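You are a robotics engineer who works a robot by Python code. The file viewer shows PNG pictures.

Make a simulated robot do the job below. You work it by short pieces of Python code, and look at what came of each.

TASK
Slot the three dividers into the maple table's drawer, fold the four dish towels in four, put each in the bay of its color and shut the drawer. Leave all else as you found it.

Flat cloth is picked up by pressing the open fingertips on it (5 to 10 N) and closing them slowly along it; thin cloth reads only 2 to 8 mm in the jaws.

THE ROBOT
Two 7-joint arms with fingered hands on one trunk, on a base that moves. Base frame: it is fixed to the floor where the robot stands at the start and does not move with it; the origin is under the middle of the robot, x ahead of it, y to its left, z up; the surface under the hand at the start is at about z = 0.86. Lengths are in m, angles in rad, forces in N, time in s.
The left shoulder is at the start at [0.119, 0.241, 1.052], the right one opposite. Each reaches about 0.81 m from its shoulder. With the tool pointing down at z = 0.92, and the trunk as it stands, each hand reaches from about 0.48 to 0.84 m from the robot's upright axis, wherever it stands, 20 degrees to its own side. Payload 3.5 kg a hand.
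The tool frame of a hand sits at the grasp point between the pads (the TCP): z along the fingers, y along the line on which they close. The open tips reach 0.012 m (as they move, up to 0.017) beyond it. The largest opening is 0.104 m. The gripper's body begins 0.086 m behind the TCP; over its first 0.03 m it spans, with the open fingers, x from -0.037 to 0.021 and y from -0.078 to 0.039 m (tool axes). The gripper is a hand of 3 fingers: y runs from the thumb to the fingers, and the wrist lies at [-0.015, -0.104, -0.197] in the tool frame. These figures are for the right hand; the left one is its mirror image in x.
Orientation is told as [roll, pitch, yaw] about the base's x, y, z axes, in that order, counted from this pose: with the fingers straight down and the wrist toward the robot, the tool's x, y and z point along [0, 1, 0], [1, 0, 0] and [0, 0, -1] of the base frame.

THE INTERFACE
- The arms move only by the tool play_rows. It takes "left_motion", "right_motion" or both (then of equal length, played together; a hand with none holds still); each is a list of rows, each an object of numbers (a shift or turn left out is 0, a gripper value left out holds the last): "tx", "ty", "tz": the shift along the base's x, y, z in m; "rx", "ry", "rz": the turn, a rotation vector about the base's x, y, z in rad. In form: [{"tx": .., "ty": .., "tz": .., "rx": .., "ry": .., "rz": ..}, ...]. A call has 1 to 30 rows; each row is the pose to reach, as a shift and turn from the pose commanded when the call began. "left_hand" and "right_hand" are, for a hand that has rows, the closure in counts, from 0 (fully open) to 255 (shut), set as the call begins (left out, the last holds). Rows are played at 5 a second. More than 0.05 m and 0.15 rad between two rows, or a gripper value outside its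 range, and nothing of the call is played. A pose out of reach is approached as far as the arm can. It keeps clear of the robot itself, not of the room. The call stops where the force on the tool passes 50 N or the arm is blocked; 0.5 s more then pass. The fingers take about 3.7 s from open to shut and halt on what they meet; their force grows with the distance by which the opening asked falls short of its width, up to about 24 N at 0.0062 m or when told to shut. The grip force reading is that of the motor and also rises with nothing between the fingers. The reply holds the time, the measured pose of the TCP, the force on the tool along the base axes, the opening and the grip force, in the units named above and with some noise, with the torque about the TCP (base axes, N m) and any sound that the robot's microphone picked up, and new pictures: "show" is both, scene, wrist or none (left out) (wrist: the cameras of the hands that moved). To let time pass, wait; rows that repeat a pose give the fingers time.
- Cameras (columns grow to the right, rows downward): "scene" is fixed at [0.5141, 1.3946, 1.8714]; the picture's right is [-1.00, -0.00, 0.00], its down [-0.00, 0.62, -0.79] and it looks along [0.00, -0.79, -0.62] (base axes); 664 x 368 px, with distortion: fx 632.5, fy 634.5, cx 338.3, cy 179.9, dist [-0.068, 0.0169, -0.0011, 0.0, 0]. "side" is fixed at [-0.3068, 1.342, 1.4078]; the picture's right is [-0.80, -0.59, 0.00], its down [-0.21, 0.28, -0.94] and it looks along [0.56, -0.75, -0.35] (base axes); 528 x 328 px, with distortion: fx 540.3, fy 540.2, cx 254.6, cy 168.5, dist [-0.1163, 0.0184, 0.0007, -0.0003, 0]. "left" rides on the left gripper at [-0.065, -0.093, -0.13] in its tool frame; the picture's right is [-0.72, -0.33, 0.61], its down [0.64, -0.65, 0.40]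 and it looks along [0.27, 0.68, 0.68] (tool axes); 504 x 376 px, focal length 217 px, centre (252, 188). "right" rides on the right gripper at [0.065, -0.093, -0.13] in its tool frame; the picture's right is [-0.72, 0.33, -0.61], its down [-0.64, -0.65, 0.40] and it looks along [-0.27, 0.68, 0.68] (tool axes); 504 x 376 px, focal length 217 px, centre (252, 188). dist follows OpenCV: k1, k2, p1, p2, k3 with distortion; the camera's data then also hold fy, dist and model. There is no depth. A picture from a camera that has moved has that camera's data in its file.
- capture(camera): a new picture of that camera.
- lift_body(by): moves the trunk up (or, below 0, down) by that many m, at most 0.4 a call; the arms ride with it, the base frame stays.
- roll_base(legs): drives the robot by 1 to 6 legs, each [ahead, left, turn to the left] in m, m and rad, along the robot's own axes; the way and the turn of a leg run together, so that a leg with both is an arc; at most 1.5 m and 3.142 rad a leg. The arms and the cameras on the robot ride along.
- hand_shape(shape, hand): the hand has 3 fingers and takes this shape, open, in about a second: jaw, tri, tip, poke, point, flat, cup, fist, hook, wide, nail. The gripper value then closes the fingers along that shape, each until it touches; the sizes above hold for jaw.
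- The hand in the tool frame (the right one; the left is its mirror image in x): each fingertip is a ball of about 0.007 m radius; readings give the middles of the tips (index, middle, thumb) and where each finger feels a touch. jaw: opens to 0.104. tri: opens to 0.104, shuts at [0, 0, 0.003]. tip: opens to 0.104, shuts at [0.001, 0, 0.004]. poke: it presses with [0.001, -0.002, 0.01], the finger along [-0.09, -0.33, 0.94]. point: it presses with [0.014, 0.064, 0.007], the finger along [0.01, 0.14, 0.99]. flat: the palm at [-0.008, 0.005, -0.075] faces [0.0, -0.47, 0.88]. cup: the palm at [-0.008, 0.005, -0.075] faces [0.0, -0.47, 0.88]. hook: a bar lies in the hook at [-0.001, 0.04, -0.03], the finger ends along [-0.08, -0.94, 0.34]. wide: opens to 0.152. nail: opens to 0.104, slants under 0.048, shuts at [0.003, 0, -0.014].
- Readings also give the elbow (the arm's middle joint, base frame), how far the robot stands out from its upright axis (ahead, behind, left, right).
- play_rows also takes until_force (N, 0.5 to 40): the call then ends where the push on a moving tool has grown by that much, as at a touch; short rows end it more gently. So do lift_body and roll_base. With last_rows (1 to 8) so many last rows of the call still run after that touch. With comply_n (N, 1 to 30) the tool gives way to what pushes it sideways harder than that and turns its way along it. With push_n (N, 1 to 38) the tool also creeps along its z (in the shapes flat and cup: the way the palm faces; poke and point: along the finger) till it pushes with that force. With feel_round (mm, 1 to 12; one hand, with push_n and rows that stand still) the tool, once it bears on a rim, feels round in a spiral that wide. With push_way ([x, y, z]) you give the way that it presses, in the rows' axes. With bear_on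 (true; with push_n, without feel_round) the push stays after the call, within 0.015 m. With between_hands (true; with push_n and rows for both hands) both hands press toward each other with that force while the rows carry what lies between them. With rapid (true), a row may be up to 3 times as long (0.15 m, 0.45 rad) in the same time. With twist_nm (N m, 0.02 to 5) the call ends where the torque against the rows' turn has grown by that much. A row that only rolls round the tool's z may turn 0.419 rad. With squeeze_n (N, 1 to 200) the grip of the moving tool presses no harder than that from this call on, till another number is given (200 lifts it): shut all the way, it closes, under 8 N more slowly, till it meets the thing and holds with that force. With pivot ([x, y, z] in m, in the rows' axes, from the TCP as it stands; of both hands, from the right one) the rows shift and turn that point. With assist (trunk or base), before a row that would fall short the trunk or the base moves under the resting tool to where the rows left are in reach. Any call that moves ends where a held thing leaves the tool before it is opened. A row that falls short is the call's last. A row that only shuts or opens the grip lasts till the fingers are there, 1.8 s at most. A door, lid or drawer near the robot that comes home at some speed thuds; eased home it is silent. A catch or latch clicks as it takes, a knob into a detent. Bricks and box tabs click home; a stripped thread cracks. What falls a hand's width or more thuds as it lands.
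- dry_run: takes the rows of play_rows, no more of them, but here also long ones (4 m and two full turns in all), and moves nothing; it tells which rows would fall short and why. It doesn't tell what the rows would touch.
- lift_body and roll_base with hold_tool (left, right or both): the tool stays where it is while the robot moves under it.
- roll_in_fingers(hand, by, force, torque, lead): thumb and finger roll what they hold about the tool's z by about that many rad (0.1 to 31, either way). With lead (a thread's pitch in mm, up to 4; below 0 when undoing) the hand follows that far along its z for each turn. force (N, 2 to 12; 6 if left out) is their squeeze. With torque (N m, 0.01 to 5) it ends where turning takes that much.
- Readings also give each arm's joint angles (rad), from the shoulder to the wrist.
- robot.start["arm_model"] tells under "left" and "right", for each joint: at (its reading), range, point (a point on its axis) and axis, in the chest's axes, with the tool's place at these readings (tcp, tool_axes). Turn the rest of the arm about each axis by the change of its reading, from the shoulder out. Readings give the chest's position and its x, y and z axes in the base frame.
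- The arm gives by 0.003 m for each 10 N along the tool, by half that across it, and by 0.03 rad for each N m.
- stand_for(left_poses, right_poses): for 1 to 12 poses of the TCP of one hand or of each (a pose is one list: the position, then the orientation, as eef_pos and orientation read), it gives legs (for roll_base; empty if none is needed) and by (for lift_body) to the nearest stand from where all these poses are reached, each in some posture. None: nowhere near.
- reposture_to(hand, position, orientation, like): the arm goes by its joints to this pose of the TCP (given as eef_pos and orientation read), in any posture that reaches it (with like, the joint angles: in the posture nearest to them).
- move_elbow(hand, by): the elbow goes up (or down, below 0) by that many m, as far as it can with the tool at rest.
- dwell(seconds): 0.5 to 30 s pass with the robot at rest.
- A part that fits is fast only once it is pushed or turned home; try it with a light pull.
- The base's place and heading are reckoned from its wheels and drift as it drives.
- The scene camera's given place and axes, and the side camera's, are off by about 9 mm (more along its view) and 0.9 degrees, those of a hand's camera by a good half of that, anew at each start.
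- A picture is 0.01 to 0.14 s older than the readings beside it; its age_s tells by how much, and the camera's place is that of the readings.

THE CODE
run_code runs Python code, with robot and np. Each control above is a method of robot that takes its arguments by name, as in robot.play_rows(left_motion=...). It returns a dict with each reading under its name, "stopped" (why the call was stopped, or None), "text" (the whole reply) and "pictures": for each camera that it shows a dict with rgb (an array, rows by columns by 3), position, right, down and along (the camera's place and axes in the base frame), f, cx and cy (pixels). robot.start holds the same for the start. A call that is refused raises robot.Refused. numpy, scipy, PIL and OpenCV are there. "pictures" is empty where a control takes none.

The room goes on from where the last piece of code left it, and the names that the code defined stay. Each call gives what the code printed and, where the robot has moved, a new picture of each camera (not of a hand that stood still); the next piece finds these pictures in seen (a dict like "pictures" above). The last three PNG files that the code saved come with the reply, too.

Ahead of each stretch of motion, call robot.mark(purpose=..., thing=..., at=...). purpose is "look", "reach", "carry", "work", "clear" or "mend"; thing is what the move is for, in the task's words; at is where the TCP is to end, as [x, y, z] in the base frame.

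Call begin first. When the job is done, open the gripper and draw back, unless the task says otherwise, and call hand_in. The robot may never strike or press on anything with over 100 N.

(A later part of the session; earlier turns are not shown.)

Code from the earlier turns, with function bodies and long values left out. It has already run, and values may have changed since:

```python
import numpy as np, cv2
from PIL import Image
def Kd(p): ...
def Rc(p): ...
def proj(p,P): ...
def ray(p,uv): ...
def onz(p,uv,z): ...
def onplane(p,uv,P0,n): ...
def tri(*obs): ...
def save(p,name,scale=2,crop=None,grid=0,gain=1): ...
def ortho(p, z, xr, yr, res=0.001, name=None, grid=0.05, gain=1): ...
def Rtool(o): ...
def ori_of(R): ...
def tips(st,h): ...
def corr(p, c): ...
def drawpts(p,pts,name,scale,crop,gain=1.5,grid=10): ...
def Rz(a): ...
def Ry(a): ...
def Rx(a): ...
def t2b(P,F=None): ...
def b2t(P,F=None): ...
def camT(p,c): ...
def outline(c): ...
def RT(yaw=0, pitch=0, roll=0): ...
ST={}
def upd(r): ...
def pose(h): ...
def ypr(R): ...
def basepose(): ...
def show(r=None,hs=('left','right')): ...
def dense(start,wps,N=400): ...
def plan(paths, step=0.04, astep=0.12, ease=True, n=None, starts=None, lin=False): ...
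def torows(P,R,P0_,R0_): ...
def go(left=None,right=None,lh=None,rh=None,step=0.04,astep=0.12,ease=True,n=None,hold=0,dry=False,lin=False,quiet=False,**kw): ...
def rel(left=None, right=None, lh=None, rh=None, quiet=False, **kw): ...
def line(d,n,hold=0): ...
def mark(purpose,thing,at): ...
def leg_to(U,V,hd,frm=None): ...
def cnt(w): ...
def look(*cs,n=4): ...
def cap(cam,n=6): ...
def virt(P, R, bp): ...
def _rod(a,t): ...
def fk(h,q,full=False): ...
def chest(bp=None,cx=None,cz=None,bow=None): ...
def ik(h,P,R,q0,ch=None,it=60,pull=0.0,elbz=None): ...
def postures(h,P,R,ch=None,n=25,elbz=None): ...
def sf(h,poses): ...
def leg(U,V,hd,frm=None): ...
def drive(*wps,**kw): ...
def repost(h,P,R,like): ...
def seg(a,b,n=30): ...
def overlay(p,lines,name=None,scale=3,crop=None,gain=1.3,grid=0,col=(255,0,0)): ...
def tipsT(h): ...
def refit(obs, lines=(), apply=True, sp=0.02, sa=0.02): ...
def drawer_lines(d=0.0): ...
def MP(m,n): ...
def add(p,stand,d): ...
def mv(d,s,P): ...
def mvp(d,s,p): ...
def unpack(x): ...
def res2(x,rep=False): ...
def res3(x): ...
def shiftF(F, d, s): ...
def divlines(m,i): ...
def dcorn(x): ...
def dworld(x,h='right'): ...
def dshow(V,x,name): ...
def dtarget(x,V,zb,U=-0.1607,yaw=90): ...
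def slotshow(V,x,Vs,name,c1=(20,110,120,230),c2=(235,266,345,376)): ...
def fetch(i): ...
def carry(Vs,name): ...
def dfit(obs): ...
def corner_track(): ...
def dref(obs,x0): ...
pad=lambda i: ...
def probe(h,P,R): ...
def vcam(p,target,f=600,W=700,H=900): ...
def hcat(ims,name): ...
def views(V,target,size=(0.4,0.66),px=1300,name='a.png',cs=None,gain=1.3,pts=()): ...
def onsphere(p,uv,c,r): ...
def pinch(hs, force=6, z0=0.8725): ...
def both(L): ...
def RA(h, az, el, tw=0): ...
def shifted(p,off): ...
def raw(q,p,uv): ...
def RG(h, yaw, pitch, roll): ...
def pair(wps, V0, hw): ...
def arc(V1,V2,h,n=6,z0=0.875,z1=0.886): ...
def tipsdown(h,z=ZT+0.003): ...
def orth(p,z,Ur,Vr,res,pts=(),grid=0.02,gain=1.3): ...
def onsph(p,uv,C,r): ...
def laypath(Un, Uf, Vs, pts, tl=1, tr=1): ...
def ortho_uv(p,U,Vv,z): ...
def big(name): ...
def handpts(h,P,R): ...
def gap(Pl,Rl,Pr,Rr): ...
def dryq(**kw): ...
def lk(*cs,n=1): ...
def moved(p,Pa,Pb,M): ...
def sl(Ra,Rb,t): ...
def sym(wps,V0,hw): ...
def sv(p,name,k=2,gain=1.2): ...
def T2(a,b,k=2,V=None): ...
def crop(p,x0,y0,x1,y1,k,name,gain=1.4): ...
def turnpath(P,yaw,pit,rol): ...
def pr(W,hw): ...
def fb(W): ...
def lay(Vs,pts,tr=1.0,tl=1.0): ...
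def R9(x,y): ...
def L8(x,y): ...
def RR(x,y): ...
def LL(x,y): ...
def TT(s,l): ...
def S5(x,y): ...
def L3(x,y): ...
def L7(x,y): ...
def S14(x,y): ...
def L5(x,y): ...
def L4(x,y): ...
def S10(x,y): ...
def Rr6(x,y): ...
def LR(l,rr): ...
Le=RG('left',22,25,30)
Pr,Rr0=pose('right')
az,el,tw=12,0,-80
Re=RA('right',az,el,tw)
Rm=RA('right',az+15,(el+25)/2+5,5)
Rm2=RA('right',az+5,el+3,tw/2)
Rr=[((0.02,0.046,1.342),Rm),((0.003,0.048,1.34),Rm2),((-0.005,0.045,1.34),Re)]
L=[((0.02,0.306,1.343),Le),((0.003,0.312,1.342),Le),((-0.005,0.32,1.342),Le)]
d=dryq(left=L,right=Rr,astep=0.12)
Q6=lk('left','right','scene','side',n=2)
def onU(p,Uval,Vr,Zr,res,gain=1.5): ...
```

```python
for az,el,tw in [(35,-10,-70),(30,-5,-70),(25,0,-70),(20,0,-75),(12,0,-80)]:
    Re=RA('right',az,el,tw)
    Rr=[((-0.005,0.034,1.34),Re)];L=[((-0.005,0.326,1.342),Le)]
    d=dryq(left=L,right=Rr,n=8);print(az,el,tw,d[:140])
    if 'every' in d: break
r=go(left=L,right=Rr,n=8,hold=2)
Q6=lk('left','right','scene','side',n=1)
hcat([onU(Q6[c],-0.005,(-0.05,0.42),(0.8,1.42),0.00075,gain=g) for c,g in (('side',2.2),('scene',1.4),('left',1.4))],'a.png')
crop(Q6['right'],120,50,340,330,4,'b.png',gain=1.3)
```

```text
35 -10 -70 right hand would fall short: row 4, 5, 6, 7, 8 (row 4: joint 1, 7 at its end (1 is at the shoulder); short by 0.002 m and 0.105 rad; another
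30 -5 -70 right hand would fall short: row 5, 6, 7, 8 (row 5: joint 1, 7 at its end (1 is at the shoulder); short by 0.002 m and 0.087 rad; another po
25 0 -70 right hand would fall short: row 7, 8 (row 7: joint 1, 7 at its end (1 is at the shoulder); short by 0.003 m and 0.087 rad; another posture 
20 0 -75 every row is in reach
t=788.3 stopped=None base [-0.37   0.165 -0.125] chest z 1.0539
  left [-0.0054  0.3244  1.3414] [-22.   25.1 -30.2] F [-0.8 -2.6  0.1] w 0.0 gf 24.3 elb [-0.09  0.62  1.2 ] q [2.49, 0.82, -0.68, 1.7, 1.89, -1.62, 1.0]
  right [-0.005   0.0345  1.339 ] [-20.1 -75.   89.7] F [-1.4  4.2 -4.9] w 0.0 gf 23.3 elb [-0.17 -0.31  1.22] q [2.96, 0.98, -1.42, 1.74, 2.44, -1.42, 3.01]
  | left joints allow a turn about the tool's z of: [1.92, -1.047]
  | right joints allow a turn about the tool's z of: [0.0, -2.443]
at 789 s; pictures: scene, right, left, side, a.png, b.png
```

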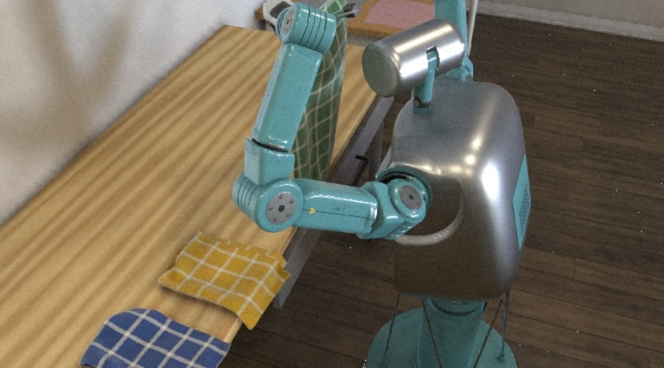

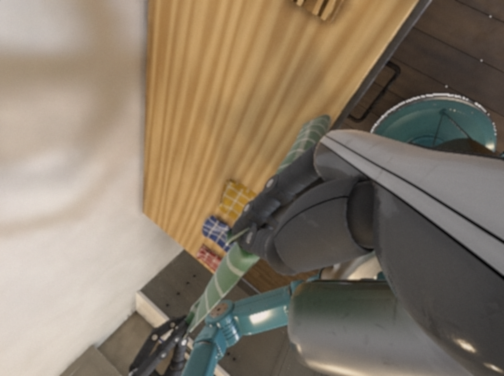

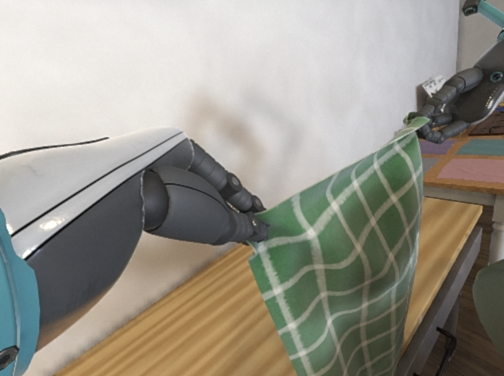

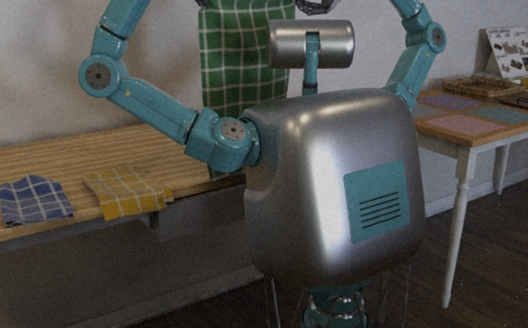

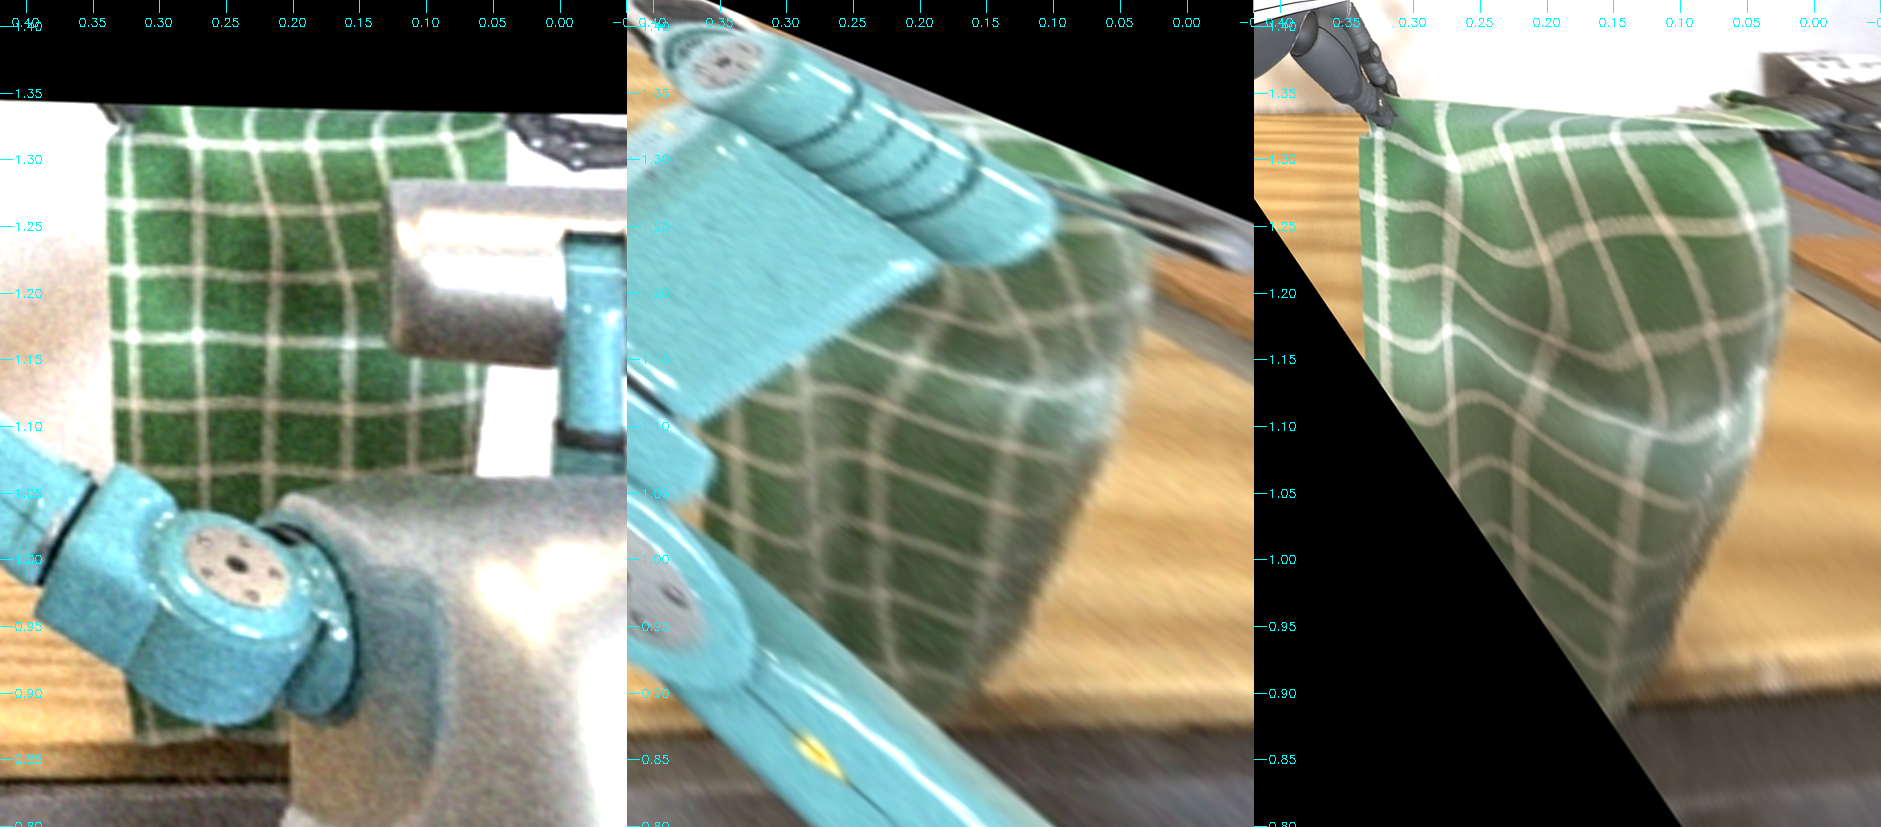

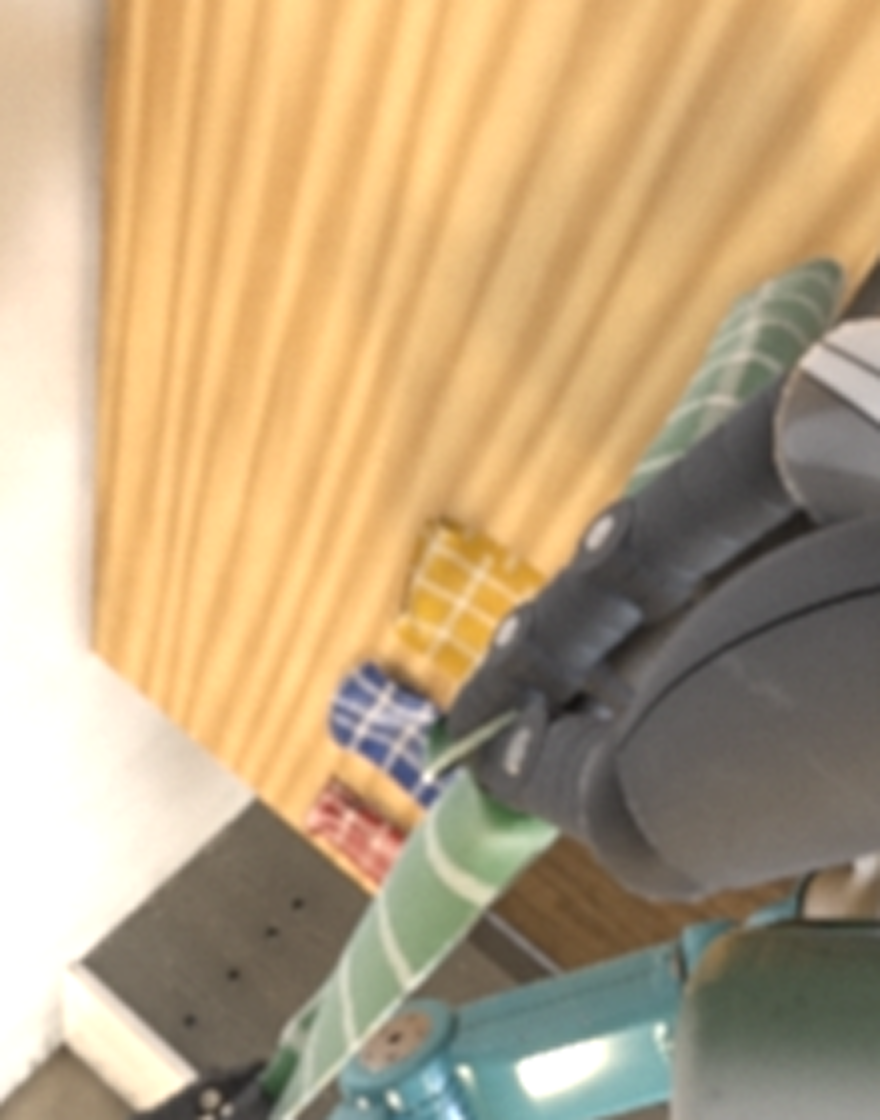

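```python
import inspect
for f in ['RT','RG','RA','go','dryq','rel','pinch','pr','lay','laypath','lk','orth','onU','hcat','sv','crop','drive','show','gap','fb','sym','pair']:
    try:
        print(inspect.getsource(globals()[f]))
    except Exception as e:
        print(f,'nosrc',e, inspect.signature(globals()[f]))
show()
```

```text
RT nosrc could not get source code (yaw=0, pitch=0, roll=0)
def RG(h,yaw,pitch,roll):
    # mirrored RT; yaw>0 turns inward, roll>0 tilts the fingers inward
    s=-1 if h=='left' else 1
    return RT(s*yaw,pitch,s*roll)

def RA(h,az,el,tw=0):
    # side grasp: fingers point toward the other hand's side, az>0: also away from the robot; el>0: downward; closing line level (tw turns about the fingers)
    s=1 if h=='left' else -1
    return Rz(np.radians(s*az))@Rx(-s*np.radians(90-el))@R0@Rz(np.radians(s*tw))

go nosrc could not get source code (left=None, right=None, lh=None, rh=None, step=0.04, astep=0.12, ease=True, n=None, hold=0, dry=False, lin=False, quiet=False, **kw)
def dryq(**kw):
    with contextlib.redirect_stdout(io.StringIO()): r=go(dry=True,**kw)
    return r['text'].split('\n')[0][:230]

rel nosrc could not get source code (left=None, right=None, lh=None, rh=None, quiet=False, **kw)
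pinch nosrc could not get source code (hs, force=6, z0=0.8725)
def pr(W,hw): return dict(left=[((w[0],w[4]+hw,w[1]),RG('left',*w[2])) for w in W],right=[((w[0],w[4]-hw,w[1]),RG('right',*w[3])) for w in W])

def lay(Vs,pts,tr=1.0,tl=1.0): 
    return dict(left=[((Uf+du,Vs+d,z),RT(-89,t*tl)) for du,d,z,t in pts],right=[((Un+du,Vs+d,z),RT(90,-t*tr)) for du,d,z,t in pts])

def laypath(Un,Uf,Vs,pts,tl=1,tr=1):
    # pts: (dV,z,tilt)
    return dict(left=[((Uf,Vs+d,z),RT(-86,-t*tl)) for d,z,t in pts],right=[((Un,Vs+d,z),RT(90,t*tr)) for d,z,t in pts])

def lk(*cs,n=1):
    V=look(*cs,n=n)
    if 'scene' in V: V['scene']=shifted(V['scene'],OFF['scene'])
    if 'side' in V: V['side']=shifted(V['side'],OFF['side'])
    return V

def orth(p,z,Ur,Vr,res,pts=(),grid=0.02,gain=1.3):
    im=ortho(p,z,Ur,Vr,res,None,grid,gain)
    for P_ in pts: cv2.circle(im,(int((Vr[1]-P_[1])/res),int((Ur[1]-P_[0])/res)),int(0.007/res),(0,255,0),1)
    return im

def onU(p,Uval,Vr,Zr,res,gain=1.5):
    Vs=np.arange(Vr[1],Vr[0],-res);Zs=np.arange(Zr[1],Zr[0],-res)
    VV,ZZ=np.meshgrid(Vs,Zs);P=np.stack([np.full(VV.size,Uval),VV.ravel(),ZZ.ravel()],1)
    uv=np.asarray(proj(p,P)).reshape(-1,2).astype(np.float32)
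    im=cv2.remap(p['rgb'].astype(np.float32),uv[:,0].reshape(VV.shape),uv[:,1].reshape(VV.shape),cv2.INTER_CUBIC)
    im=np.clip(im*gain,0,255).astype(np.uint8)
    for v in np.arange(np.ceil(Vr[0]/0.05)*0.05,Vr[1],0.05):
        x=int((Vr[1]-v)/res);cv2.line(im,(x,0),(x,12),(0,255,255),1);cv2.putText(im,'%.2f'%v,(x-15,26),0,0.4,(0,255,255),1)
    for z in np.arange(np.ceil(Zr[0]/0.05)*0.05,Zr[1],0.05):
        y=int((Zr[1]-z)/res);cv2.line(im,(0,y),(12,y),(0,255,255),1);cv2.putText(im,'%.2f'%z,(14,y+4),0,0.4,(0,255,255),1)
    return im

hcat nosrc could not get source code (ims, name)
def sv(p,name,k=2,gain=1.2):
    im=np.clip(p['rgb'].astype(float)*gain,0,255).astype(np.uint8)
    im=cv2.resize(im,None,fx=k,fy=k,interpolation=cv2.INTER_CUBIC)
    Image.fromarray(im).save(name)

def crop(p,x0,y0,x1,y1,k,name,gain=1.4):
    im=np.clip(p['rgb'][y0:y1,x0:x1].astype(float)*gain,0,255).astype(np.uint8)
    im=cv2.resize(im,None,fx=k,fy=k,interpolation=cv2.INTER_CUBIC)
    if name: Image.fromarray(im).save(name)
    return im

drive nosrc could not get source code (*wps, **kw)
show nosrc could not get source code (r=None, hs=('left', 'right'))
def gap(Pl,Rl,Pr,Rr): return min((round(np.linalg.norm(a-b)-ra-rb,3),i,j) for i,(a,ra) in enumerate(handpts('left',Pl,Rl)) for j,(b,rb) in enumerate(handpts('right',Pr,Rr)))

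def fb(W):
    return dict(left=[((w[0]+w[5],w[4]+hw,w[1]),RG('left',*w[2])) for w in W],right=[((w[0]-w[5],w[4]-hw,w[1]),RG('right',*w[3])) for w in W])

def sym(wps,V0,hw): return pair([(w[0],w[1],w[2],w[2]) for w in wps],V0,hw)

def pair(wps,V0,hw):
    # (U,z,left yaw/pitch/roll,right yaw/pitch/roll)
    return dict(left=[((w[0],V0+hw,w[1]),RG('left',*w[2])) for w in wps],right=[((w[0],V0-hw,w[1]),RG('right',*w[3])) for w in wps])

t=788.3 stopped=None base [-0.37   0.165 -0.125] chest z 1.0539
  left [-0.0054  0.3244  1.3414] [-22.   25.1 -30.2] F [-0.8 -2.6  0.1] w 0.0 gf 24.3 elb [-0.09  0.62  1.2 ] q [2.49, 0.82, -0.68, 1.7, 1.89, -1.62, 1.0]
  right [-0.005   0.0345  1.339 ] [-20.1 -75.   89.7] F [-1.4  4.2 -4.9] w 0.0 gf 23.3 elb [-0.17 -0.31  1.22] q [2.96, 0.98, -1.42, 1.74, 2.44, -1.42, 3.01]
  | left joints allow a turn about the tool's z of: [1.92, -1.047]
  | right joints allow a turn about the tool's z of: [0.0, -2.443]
at 789 s; pictures: none, as the robot has not moved
```

```python
V=lk('left','right','scene','side',n=3)
sv(V['scene'],'a.png',2);sv(V['side'],'b.png',2.5)
hcat([crop(V['left'],0,0,504,376,1.8,None),crop(V['right'],0,0,504,376,1.8,None)],'c.png')
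```

```text
at 789 s; pictures: a.png, b.png, c.png
```

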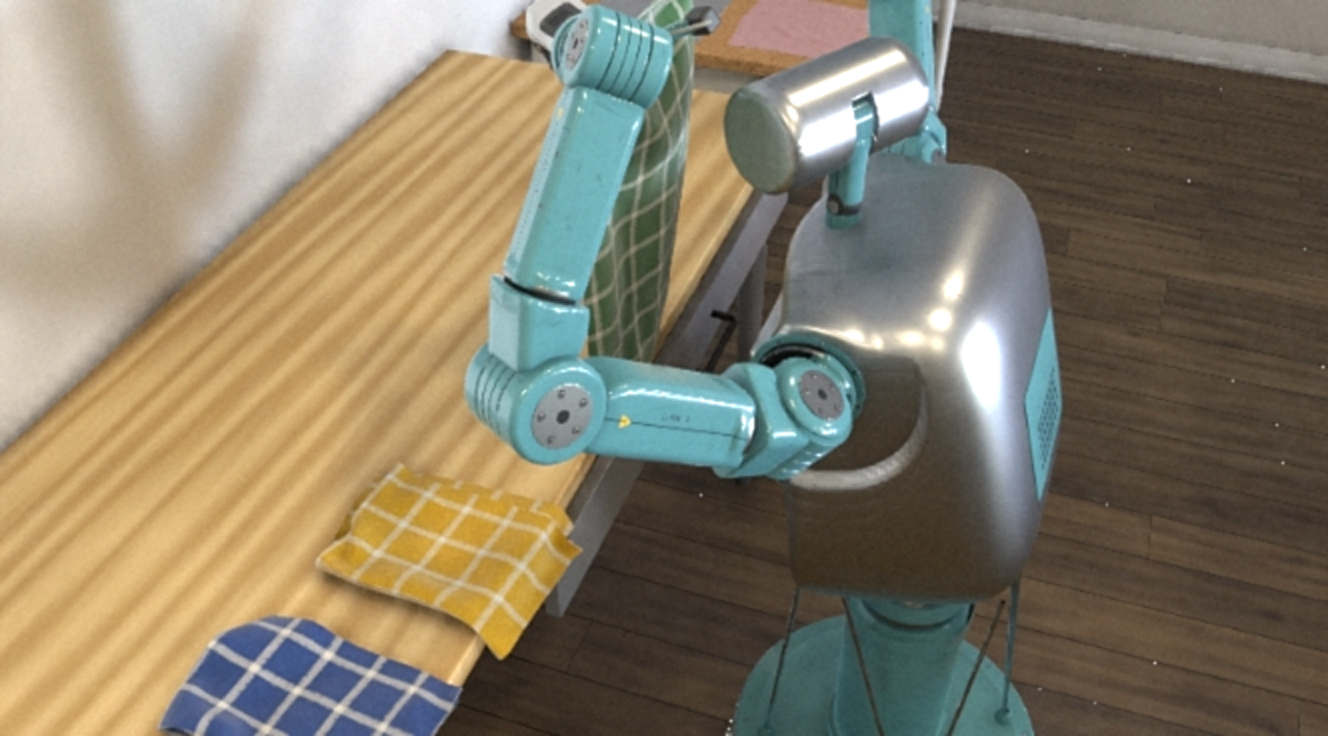

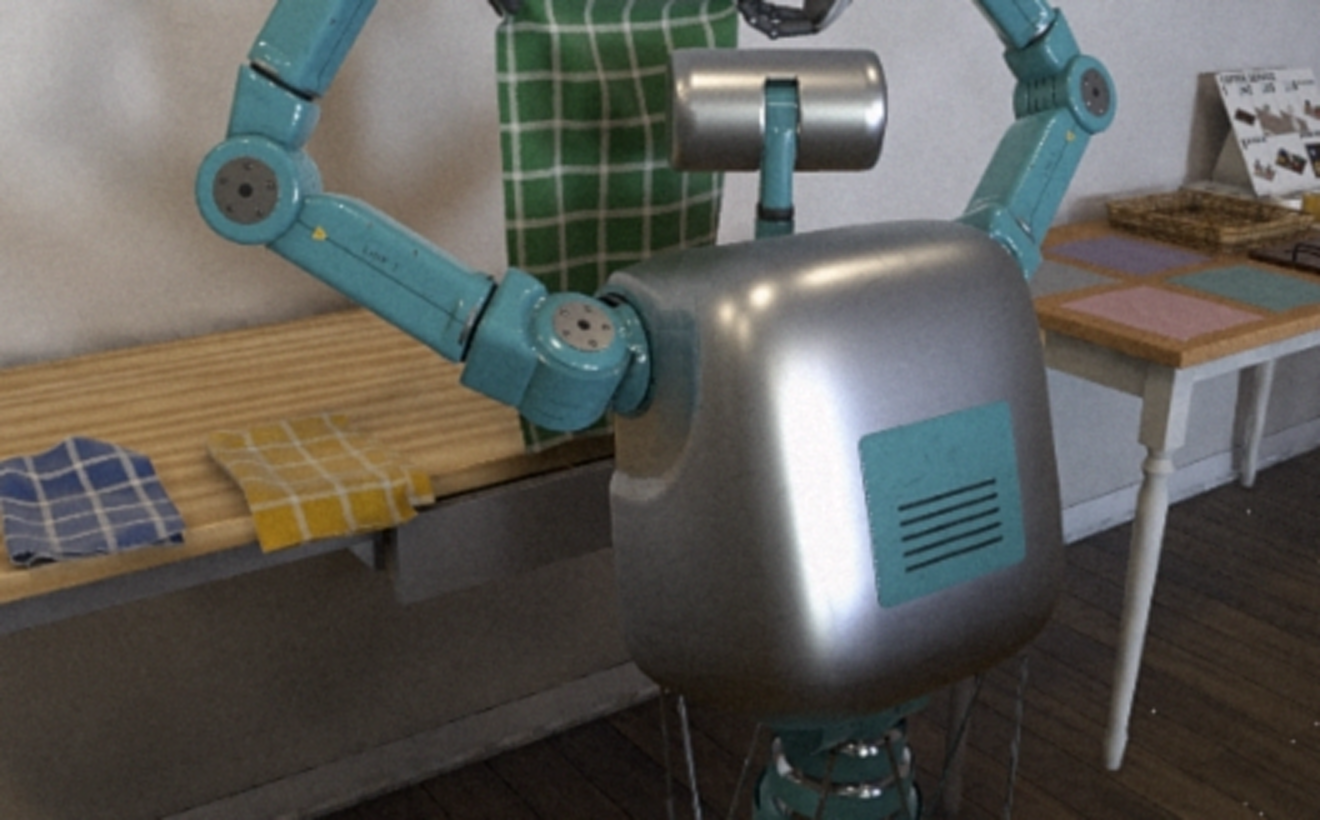

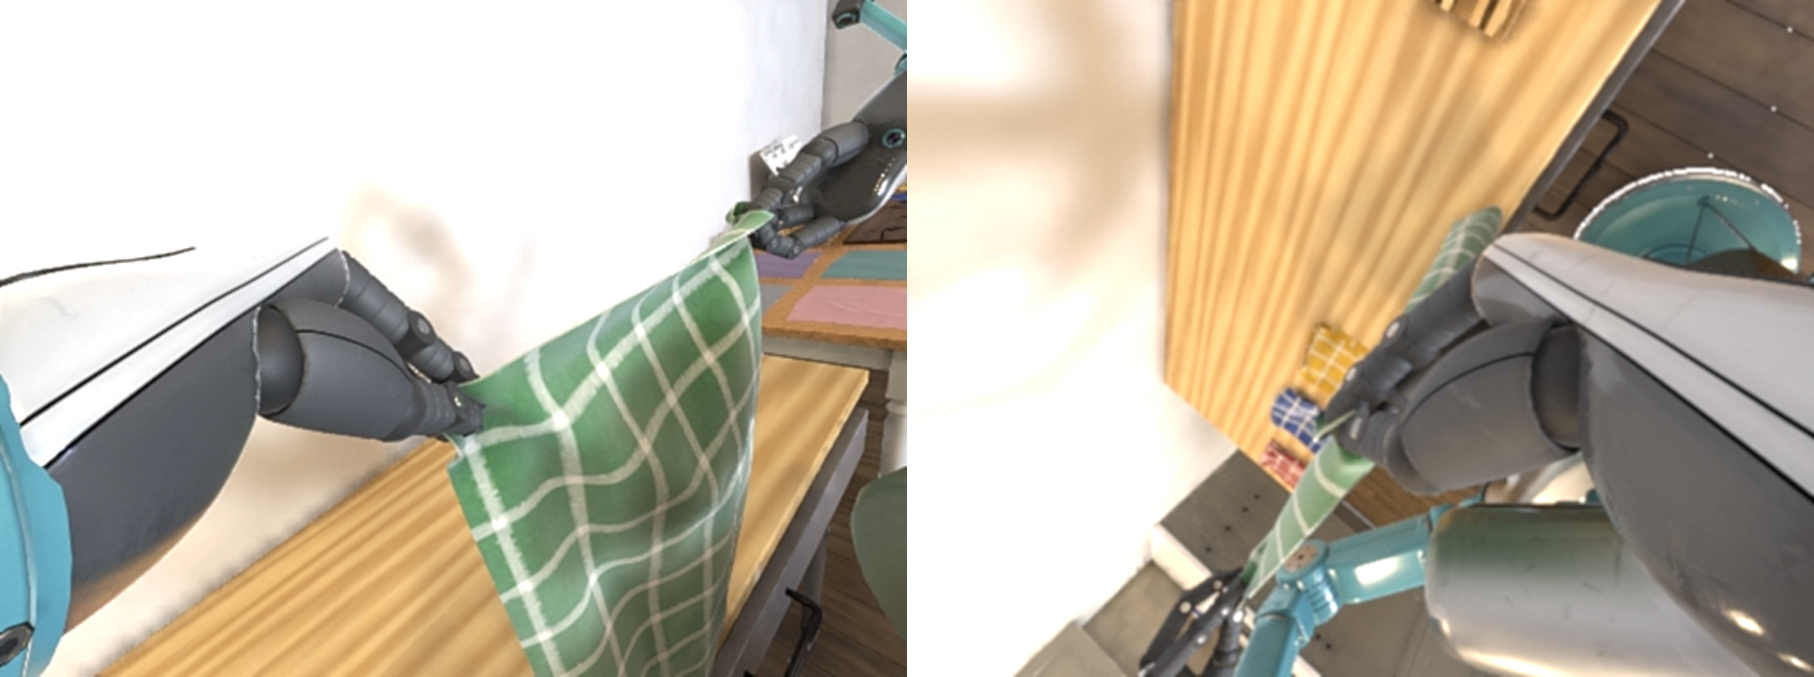

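```python
hcat([crop(V['left'],370,80,470,200,7,None),crop(V['right'],200,90,360,290,4.2,None,1.1)],'a.png')
hcat([crop(V['scene'],280,0,380,200,5,None),crop(V['side'],180,0,340,200,5,None)],'b.png')
print(pose('right')[1].round(2))
```

```text
[[ 0.91  0.24  0.34]
 [-0.33 -0.09  0.94]
 [ 0.26 -0.97 -0.  ]]
at 789 s; pictures: a.png, b.png
```

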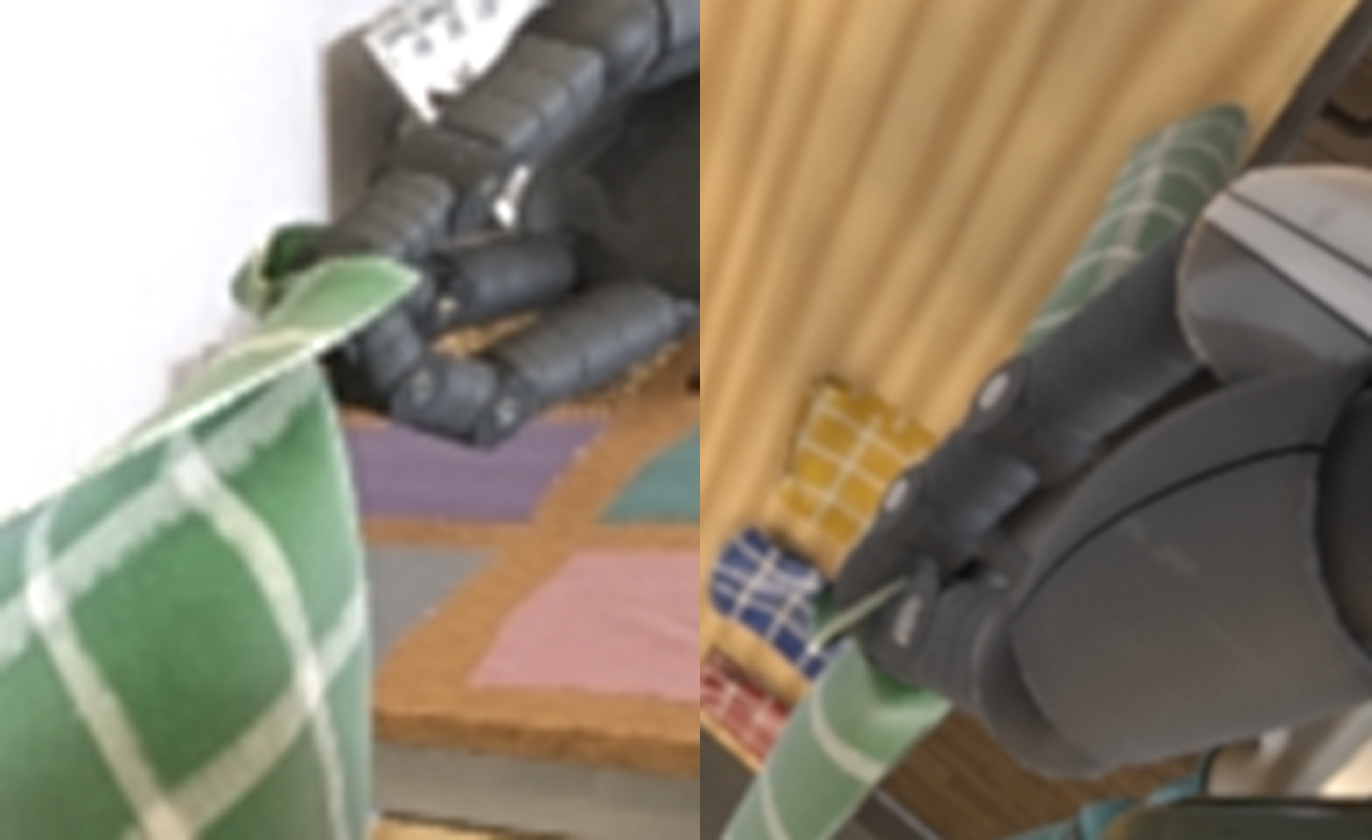

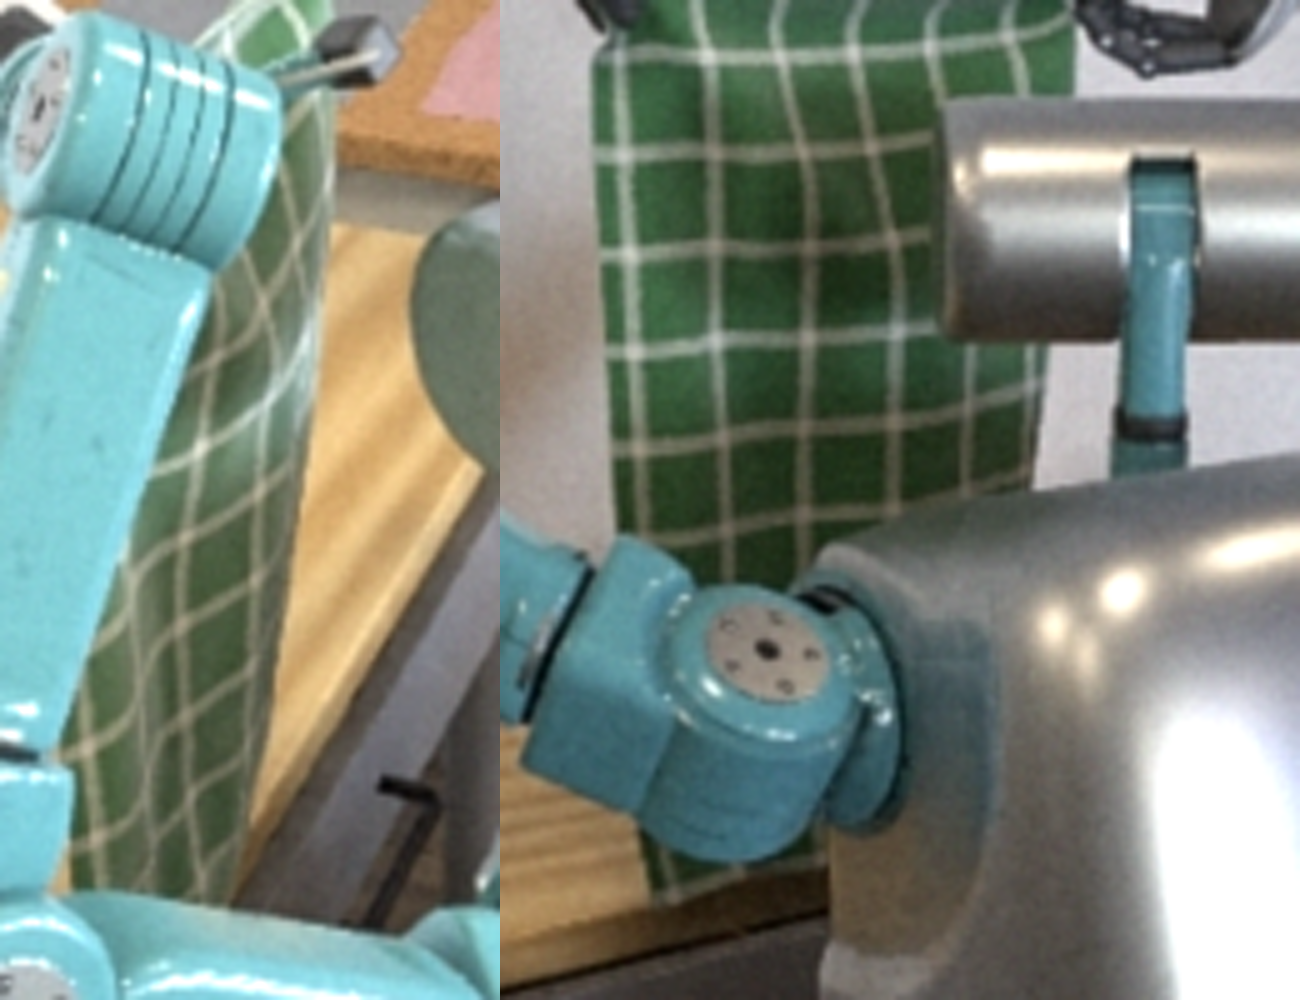

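```python
am=robot.start['arm_model']
print(am['right'])
Rr=RA('right',45,0,-90);print(Rr.round(2))
def RC(az,phi): return Ry(np.radians(phi))@RA('right',az,0,-90)
for az,phi in [(45,0),(45,30),(30,30)]:
    R=RC(az,phi);print(az,phi,'long',((R[:,0]+R[:,2])/1.414).round(2),'short',((R[:,2]-R[:,0])/1.414).round(2))
for U,z in [(-0.04,1.24),(0.03,1.17),(0.16,1.10),(0.33,1.045),(0.465,1.03)]:
    for az,phi in [(30,0),(45,0),(60,0),(30,20),(45,20),(20,35)]:
        print(U,z,az,phi,dryq(right=[((U,0.035,z),RC(az,phi))],step=0.05,astep=0.15)[:150])
```

```text
{'at': [0.05149, 2.32478, 0.37228, 2.25636, -1.57865, 0.79709, -1.98531], 'range': [[-1.15192, 2.96706], [-0.40143, 2.56563], [-2.56563, 2.56563], [0.03491, 2.51327], [-2.86234, 2.86234], [-2.00713, 2.00713], [-3.00197, 3.00197]], 'point': [[0.02, -0.1735, 0.0], [0.02, -0.2405, 0.0], [0.0168, -0.3065, 0.0619], [0.0357, -0.4532, 0.2152], [0.1168, -0.4066, 0.2191], [0.2553, -0.2828, 0.183], [0.2993, -0.2828, 0.15]], 'axis': [[0.0, -1.0, 0.0], [-0.9987, 0.0, -0.0515], [-0.0353, -0.7289, 0.6837], [-0.3983, 0.6377, 0.6593], [0.7319, 0.6542, -0.1907], [-0.5498, 0.4016, -0.7324], [0.7994, -0.0013, -0.6008]], 'slides': [False, False, False, False, False, False, False], 'tcp': [0.4103, -0.268, 0.0224], 'tool_axes': [[0.0002, 1.0, -0.0018], [0.9609, 0.0003, 0.2769], [0.2769, -0.0018, -0.9609]]}
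[[ 0.71 -0.    0.71]
 [-0.71 -0.    0.71]
 [ 0.   -1.   -0.  ]]
45 0 long [ 1. -0.  0.] short [ 0.  1. -0.]
45 30 long [ 0.87 -0.   -0.5 ] short [-0.  1. -0.]
30 30 long [ 0.84  0.26 -0.48] short [-0.22  0.97  0.13]
-0.04 1.24 30 0 right hand would fall short: row 1, 2, 3, 4 (row 1: joint 1, 7 at its end (1 is at the shoulder); short by 0.02 m and 0.07 rad; another posture of the
-0.04 1.24 45 0 right hand would fall short: row 1, 2, 3, 4, 5 (row 1: joint 1, 7 at its end (1 is at the shoulder); short by 0.015 m and 0.07 rad; another posture of
-0.04 1.24 60 0 right hand would fall short: row 1, 2, 3, 4, 5, 6 (row 1: joint 1, 7 at its end (1 is at the shoulder); short by 0.012 m and 0.087 rad; another postur
-0.04 1.24 30 20 right hand would fall short: row 1, 2, 3, 4, 5, 6 (row 1: joint 1, 7 at its end (1 is at the shoulder); short by 0.012 m and 0.07 rad; another posture
-0.04 1.24 45 20 right hand would fall short: row 1, 2, 3, 4, 5, 6 (row 1: joint 1, 7 at its end (1 is at the shoulder); short by 0.012 m and 0.087 rad; another postur
-0.04 1.24 20 35 right hand would fall short: row 1, 2, 3, 4, 5, 6, 7 (row 1: joint 1, 7 at its end (1 is at the shoulder); short by 0.01 m and 0.07 rad; another postu
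0.03 1.17 30 0 right hand would fall short: row 1, 2, 3, 4, 5 (row 1: joint 1, 7 at its end (1 is at the shoulder); short by 0.022 m and 0.052 rad; another posture o
0.03 1.17 45 0 right hand would fall short: row 1, 2, 3, 4, 5 (row 1: joint 1, 7 at its end (1 is at the shoulder); short by 0.024 m and 0.07 rad; another posture of
0.03 1.17 60 0 right hand would fall short: row 1, 2, 3, 4, 5, 6 (row 1: joint 1, 7 at its end (1 is at the shoulder); short by 0.019 m and 0.087 rad; another postur
0.03 1.17 30 20 right hand would fall short: row 1, 2, 3, 4, 5, 6 (row 1: joint 1, 7 at its end (1 is at the shoulder); short by 0.018 m and 0.07 rad; another posture
0.03 1.17 45 20 right hand would fall short: row 1, 2, 3, 4, 5, 6 (row 1: joint 1, 7 at its end (1 is at the shoulder); short by 0.019 m and 0.087 rad; another postur
0.03 1.17 20 35 right hand would fall short: row 1, 2, 3, 4, 5, 6, 7 (row 1: joint 1, 7 at its end (1 is at the shoulder); short by 0.008 m and 0.035 rad; another pos
0.16 1.1 30 0 every row is in reach
0.16 1.1 45 0 right hand would fall short: row 1, 2, 3, 4, 5, 6, 7 (row 1: joint 1, 7 at its end (1 is at the shoulder); short by 0.017 m and 0.035 rad; another pos
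0.16 1.1 60 0 right hand would fall short: row 1, 2, 3, 4, 5, 6, 7 (row 1: joint 1, 7 at its end (1 is at the shoulder); short by 0.025 m and 0.07 rad; another post
0.16 1.1 30 20 every row is in reach
0.16 1.1 45 20 right hand would fall short: row 1, 2, 3, 4, 5, 6, 7 (row 1: joint 1, 7 at its end (1 is at the shoulder); short by 0.017 m and 0.052 rad; another pos
0.16 1.1 20 35 every row is in reach
0.33 1.045 30 0 every row is in reach
0.33 1.045 45 0 every row is in reach
0.33 1.045 60 0 right hand would fall short: row 2, 3, 4, 5, 6, 7, 8, 9, 10 (row 2: joint 1, 7 at its end (1 is at the shoulder); short by 0.048 m and 0.087 rad; anot
0.33 1.045 30 20 every row is in reach
0.33 1.045 45 20 every row is in reach
0.33 1.045 20 35 right hand would fall short: row 10 (row 10: the arm is stretched; short by 0.012 m and 0.017 rad; the last pose is in reach with the trunk moved by -
0.465 1.03 30 0 right hand would fall short: row 12, 13 (row 12: the arm is stretched; short by 0.021 m and 0.017 rad; no clear posture reaches the last pose from her
0.465 1.03 45 0 every row is in reach
0.465 1.03 60 0 every row is in reach
0.465 1.03 30 20 right hand would fall short: row 11, 12, 13 (row 11: the arm is stretched; short by 0.031 m and 0.035 rad; no clear posture reaches the last pose from
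0.465 1.03 45 20 right hand would fall short: row 12, 13 (row 12: the arm is stretched; short by 0.036 m and 0.052 rad; no clear posture reaches the last pose from her
0.465 1.03 20 35 right hand would fall short: row 10, 11, 12, 13 (row 10: the arm is stretched; short by 0.047 m and 0.07 rad; no clear posture reaches the last pose f
at 789 s; pictures: scene, side
```

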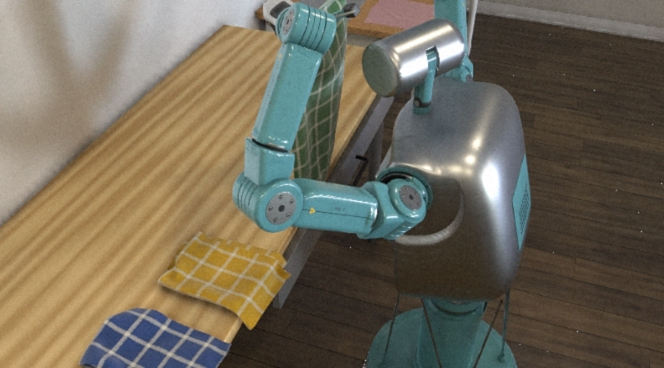

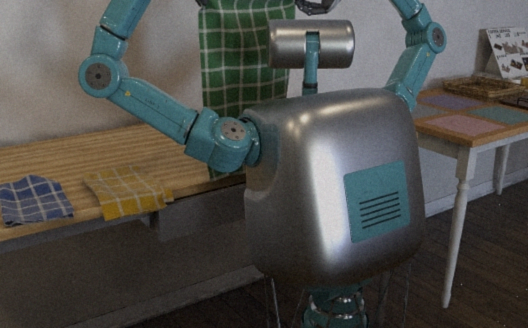

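```python
from scipy.spatial.transform import Rotation as Rot_
from scipy.optimize import least_squares
def FKc(h,q):
    m=am[h];Rm=np.eye(3);t=np.zeros(3)
    for i in range(7):
        a=np.array(m['axis'][i]);p=np.array(m['point'][i])
        Ri=Rot_.from_rotvec(a/np.linalg.norm(a)*(q[i]-m['at'][i])).as_matrix()
        t=t+Rm@(p-Ri@p);Rm=Rm@Ri
    return Rm@np.array(m['tcp'])+t, Rm@np.array(m['tool_axes']).T
qR=np.array([2.96,0.98,-1.42,1.74,2.44,-1.42,3.01])
p,R=FKc('right',qR);print(p,R.round(2))
r=robot.dwell(seconds=0.5) if False else None
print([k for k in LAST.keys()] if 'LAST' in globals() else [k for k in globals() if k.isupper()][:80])
```

```text
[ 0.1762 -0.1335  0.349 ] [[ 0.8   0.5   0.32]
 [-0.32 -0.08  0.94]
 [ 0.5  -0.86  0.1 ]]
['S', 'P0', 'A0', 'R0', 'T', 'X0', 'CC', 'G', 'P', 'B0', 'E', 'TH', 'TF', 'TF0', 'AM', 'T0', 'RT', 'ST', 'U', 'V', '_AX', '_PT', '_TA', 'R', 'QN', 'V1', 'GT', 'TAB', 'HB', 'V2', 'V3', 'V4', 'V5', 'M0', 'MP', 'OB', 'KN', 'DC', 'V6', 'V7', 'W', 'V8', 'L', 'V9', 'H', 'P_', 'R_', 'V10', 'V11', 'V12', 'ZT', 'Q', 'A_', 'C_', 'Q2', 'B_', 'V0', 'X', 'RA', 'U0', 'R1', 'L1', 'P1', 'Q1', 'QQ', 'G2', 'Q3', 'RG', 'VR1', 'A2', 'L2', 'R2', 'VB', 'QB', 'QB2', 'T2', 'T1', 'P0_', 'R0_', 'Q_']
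at 789 s; pictures: none, as the robot has not moved
```

```python
import types
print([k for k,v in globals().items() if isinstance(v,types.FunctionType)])
print([k for k in robot.start.keys()])
print({k:robot.start[k] for k in robot.start if 'chest' in k})
print(type(ST), list(ST.keys()) if isinstance(ST,dict) else ST)
```

```text
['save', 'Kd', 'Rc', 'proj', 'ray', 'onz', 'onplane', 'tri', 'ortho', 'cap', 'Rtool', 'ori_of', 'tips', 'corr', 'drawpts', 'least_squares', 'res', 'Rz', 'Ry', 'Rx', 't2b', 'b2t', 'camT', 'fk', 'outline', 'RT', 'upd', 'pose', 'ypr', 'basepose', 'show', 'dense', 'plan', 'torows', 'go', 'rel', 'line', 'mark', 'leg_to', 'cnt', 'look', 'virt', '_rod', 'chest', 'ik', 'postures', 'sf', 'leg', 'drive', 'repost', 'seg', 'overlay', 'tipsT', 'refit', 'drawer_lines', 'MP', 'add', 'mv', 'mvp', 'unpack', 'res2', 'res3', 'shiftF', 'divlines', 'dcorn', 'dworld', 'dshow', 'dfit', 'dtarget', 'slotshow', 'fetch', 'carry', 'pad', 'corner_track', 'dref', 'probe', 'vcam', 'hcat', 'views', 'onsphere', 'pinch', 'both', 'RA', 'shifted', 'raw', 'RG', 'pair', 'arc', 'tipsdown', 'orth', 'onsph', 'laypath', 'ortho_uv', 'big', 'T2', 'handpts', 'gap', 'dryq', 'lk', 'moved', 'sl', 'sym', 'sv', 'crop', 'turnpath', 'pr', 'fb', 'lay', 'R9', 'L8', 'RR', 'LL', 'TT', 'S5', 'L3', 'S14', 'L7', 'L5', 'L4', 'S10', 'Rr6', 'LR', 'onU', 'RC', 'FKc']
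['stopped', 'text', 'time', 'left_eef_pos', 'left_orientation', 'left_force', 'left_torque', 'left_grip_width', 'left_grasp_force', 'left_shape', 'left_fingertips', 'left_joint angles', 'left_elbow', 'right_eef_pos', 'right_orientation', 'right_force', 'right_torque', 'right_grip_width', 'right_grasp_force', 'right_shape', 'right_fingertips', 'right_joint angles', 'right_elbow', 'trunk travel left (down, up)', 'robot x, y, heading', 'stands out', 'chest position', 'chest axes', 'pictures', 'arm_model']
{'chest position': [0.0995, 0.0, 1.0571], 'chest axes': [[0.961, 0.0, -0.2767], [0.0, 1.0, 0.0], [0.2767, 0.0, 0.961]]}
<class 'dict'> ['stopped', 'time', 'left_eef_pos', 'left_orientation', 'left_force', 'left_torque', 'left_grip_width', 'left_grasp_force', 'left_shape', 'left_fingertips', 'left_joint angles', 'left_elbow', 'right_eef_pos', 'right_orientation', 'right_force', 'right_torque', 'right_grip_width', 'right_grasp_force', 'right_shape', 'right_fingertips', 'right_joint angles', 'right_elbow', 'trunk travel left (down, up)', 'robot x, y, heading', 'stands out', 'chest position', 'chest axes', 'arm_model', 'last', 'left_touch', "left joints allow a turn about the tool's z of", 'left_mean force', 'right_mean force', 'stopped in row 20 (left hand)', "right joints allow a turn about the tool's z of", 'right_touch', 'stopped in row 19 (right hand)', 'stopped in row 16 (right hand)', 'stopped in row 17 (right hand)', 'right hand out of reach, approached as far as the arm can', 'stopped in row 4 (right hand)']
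at 789 s; pictures: none, as the robot has not moved
```

```python
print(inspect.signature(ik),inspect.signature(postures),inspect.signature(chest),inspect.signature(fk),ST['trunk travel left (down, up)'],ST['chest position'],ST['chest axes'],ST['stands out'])
CH_R=Ry(np.arcsin(0.2767));CH_p=np.array([0.0995,0,1.054])
def FKb(h,q):
    p,R=FKc(h,q);return CH_R@p+CH_p,CH_R@R
p,R=FKb('right',qR);print(p,R.round(2))
def IKb(h,P,R,q0):
    rg=np.array(am[h]['range']);lo=rg[:,0]+0.03;hi=rg[:,1]-0.03
    def f(q):
        p,Rq=FKb(h,q);return np.r_[(p-P)*5,Rot_.from_matrix(Rq@R.T).as_rotvec(),0.003*(q-q0)]
    s=least_squares(f,np.clip(q0,lo+1e-3,hi-1e-3),bounds=(lo,hi),max_nfev=60)
    return s.x,np.linalg.norm(s.fun[:6])
for d,z in [(0.55,1.25),(0.62,1.25),(0.6,1.15),(0.68,1.15),(0.65,1.08),(0.72,1.08)]:
    out=[]
    for az,phi in [(45,0),(60,0),(75,0),(45,20),(60,20),(45,35),(60,35),(45,50),(30,50)]:
        q,e=IKb('right',np.array([d,-0.143,z]),RC(az,phi),qR)
        out.append('%d/%d:%.2f'%(az,phi,e))
    print(d,z,out)
```

```text
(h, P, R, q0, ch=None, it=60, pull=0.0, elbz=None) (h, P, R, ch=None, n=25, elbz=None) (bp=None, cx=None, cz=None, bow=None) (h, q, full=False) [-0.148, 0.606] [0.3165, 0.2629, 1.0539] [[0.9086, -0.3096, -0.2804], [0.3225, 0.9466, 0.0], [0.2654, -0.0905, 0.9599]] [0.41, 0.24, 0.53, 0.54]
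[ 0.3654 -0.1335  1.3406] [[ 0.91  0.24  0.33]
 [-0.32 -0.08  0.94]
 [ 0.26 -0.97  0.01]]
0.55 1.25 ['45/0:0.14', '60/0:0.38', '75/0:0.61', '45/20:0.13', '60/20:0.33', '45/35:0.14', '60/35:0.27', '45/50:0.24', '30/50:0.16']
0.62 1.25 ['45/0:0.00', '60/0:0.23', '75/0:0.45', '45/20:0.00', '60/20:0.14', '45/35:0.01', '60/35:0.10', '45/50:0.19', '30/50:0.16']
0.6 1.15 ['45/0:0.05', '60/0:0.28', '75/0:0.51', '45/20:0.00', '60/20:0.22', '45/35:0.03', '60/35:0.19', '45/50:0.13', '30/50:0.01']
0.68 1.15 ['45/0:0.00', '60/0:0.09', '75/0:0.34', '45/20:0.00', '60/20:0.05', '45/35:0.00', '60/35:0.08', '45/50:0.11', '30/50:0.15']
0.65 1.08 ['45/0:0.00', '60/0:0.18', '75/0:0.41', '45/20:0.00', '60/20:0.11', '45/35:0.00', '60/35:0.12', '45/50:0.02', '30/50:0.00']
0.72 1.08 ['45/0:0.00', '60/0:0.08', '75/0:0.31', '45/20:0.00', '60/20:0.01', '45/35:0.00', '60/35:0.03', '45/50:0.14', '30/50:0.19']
at 789 s; pictures: none, as the robot has not moved
```

```python
print(robot.start['trunk travel left (down, up)'])
for d,z in [(0.37,0.95),(0.37,0.8),(0.45,0.95),(0.45,0.8),(0.55,0.95),(0.55,0.85),(0.62,1.0),(0.62,0.9)]:
    out=[]
    for az,phi in [(30,0),(45,0),(60,0),(45,20),(60,20),(45,35),(60,35),(45,50),(30,50),(45,70),(45,90)]:
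        q,e=IKb('right',np.array([d,-0.143,z]),RC(az,phi),qR)
        out.append('%d/%d:%.2f'%(az,phi,e))
    print(d,z,out)
for by in (0,):
    print(robot.dry_run(right_motion=[dict(tx=0.0,tz=-0.4)])['text'])
```

```text
[-0.151, 0.603]
0.37 0.95 ['30/0:0.29', '45/0:0.46', '60/0:0.60', '45/20:0.28', '60/20:0.38', '45/35:0.34', '60/35:0.26', '45/50:0.30', '30/50:0.08', '45/70:0.29', '45/90:0.44']
0.37 0.8 ['30/0:0.11', '45/0:0.31', '60/0:0.49', '45/20:0.28', '60/20:0.39', '45/35:0.26', '60/35:0.27', '45/50:0.22', '30/50:0.00', '45/70:0.15', '45/90:0.15']
0.45 0.95 ['30/0:0.05', '45/0:0.28', '60/0:0.35', '45/20:0.24', '60/20:0.48', '45/35:0.19', '60/35:0.42', '45/50:0.15', '30/50:0.00', '45/70:0.22', '45/90:0.41']
0.45 0.8 ['30/0:0.00', '45/0:0.04', '60/0:0.14', '45/20:0.22', '60/20:0.44', '45/35:0.15', '60/35:0.39', '45/50:0.09', '30/50:0.00', '45/70:0.03', '45/90:0.16']
0.55 0.95 ['30/0:0.00', '45/0:0.17', '60/0:0.39', '45/20:0.07', '60/20:0.31', '45/35:0.01', '60/35:0.25', '45/50:0.00', '30/50:0.00', '45/70:0.16', '45/90:0.31']
0.55 0.85 ['30/0:0.00', '45/0:0.00', '60/0:0.17', '45/20:0.08', '60/20:0.31', '45/35:0.00', '60/35:0.24', '45/50:0.00', '30/50:0.00', '45/70:0.04', '45/90:0.18']
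0.62 1.0 ['30/0:0.00', '45/0:0.04', '60/0:0.27', '45/20:0.00', '60/20:0.18', '45/35:0.00', '60/35:0.14', '45/50:0.00', '30/50:0.00', '45/70:0.10', '45/90:0.35']
0.62 0.9 ['30/0:0.00', '45/0:0.08', '60/0:0.29', '45/20:0.00', '60/20:0.19', '45/35:0.00', '60/35:0.14', '45/50:0.00', '30/50:0.00', '45/70:0.03', '45/90:0.20']
right hand would fall short: row 1 (row 1: joint 1, 4, 7 at its end (1 is at the shoulder); short by 0.189 m and 0.017 rad; the last pose is in reach with the trunk moved by 0.15 m; with assist the robot looks for a place from which the rows are in reach)
right fingertips at the last pose, as now bent (base frame): [[0.532, 0.05, 0.939], [0.521, 0.061, 0.93], [0.523, 0.055, 0.94]]
at 789 s; pictures: scene, side
```

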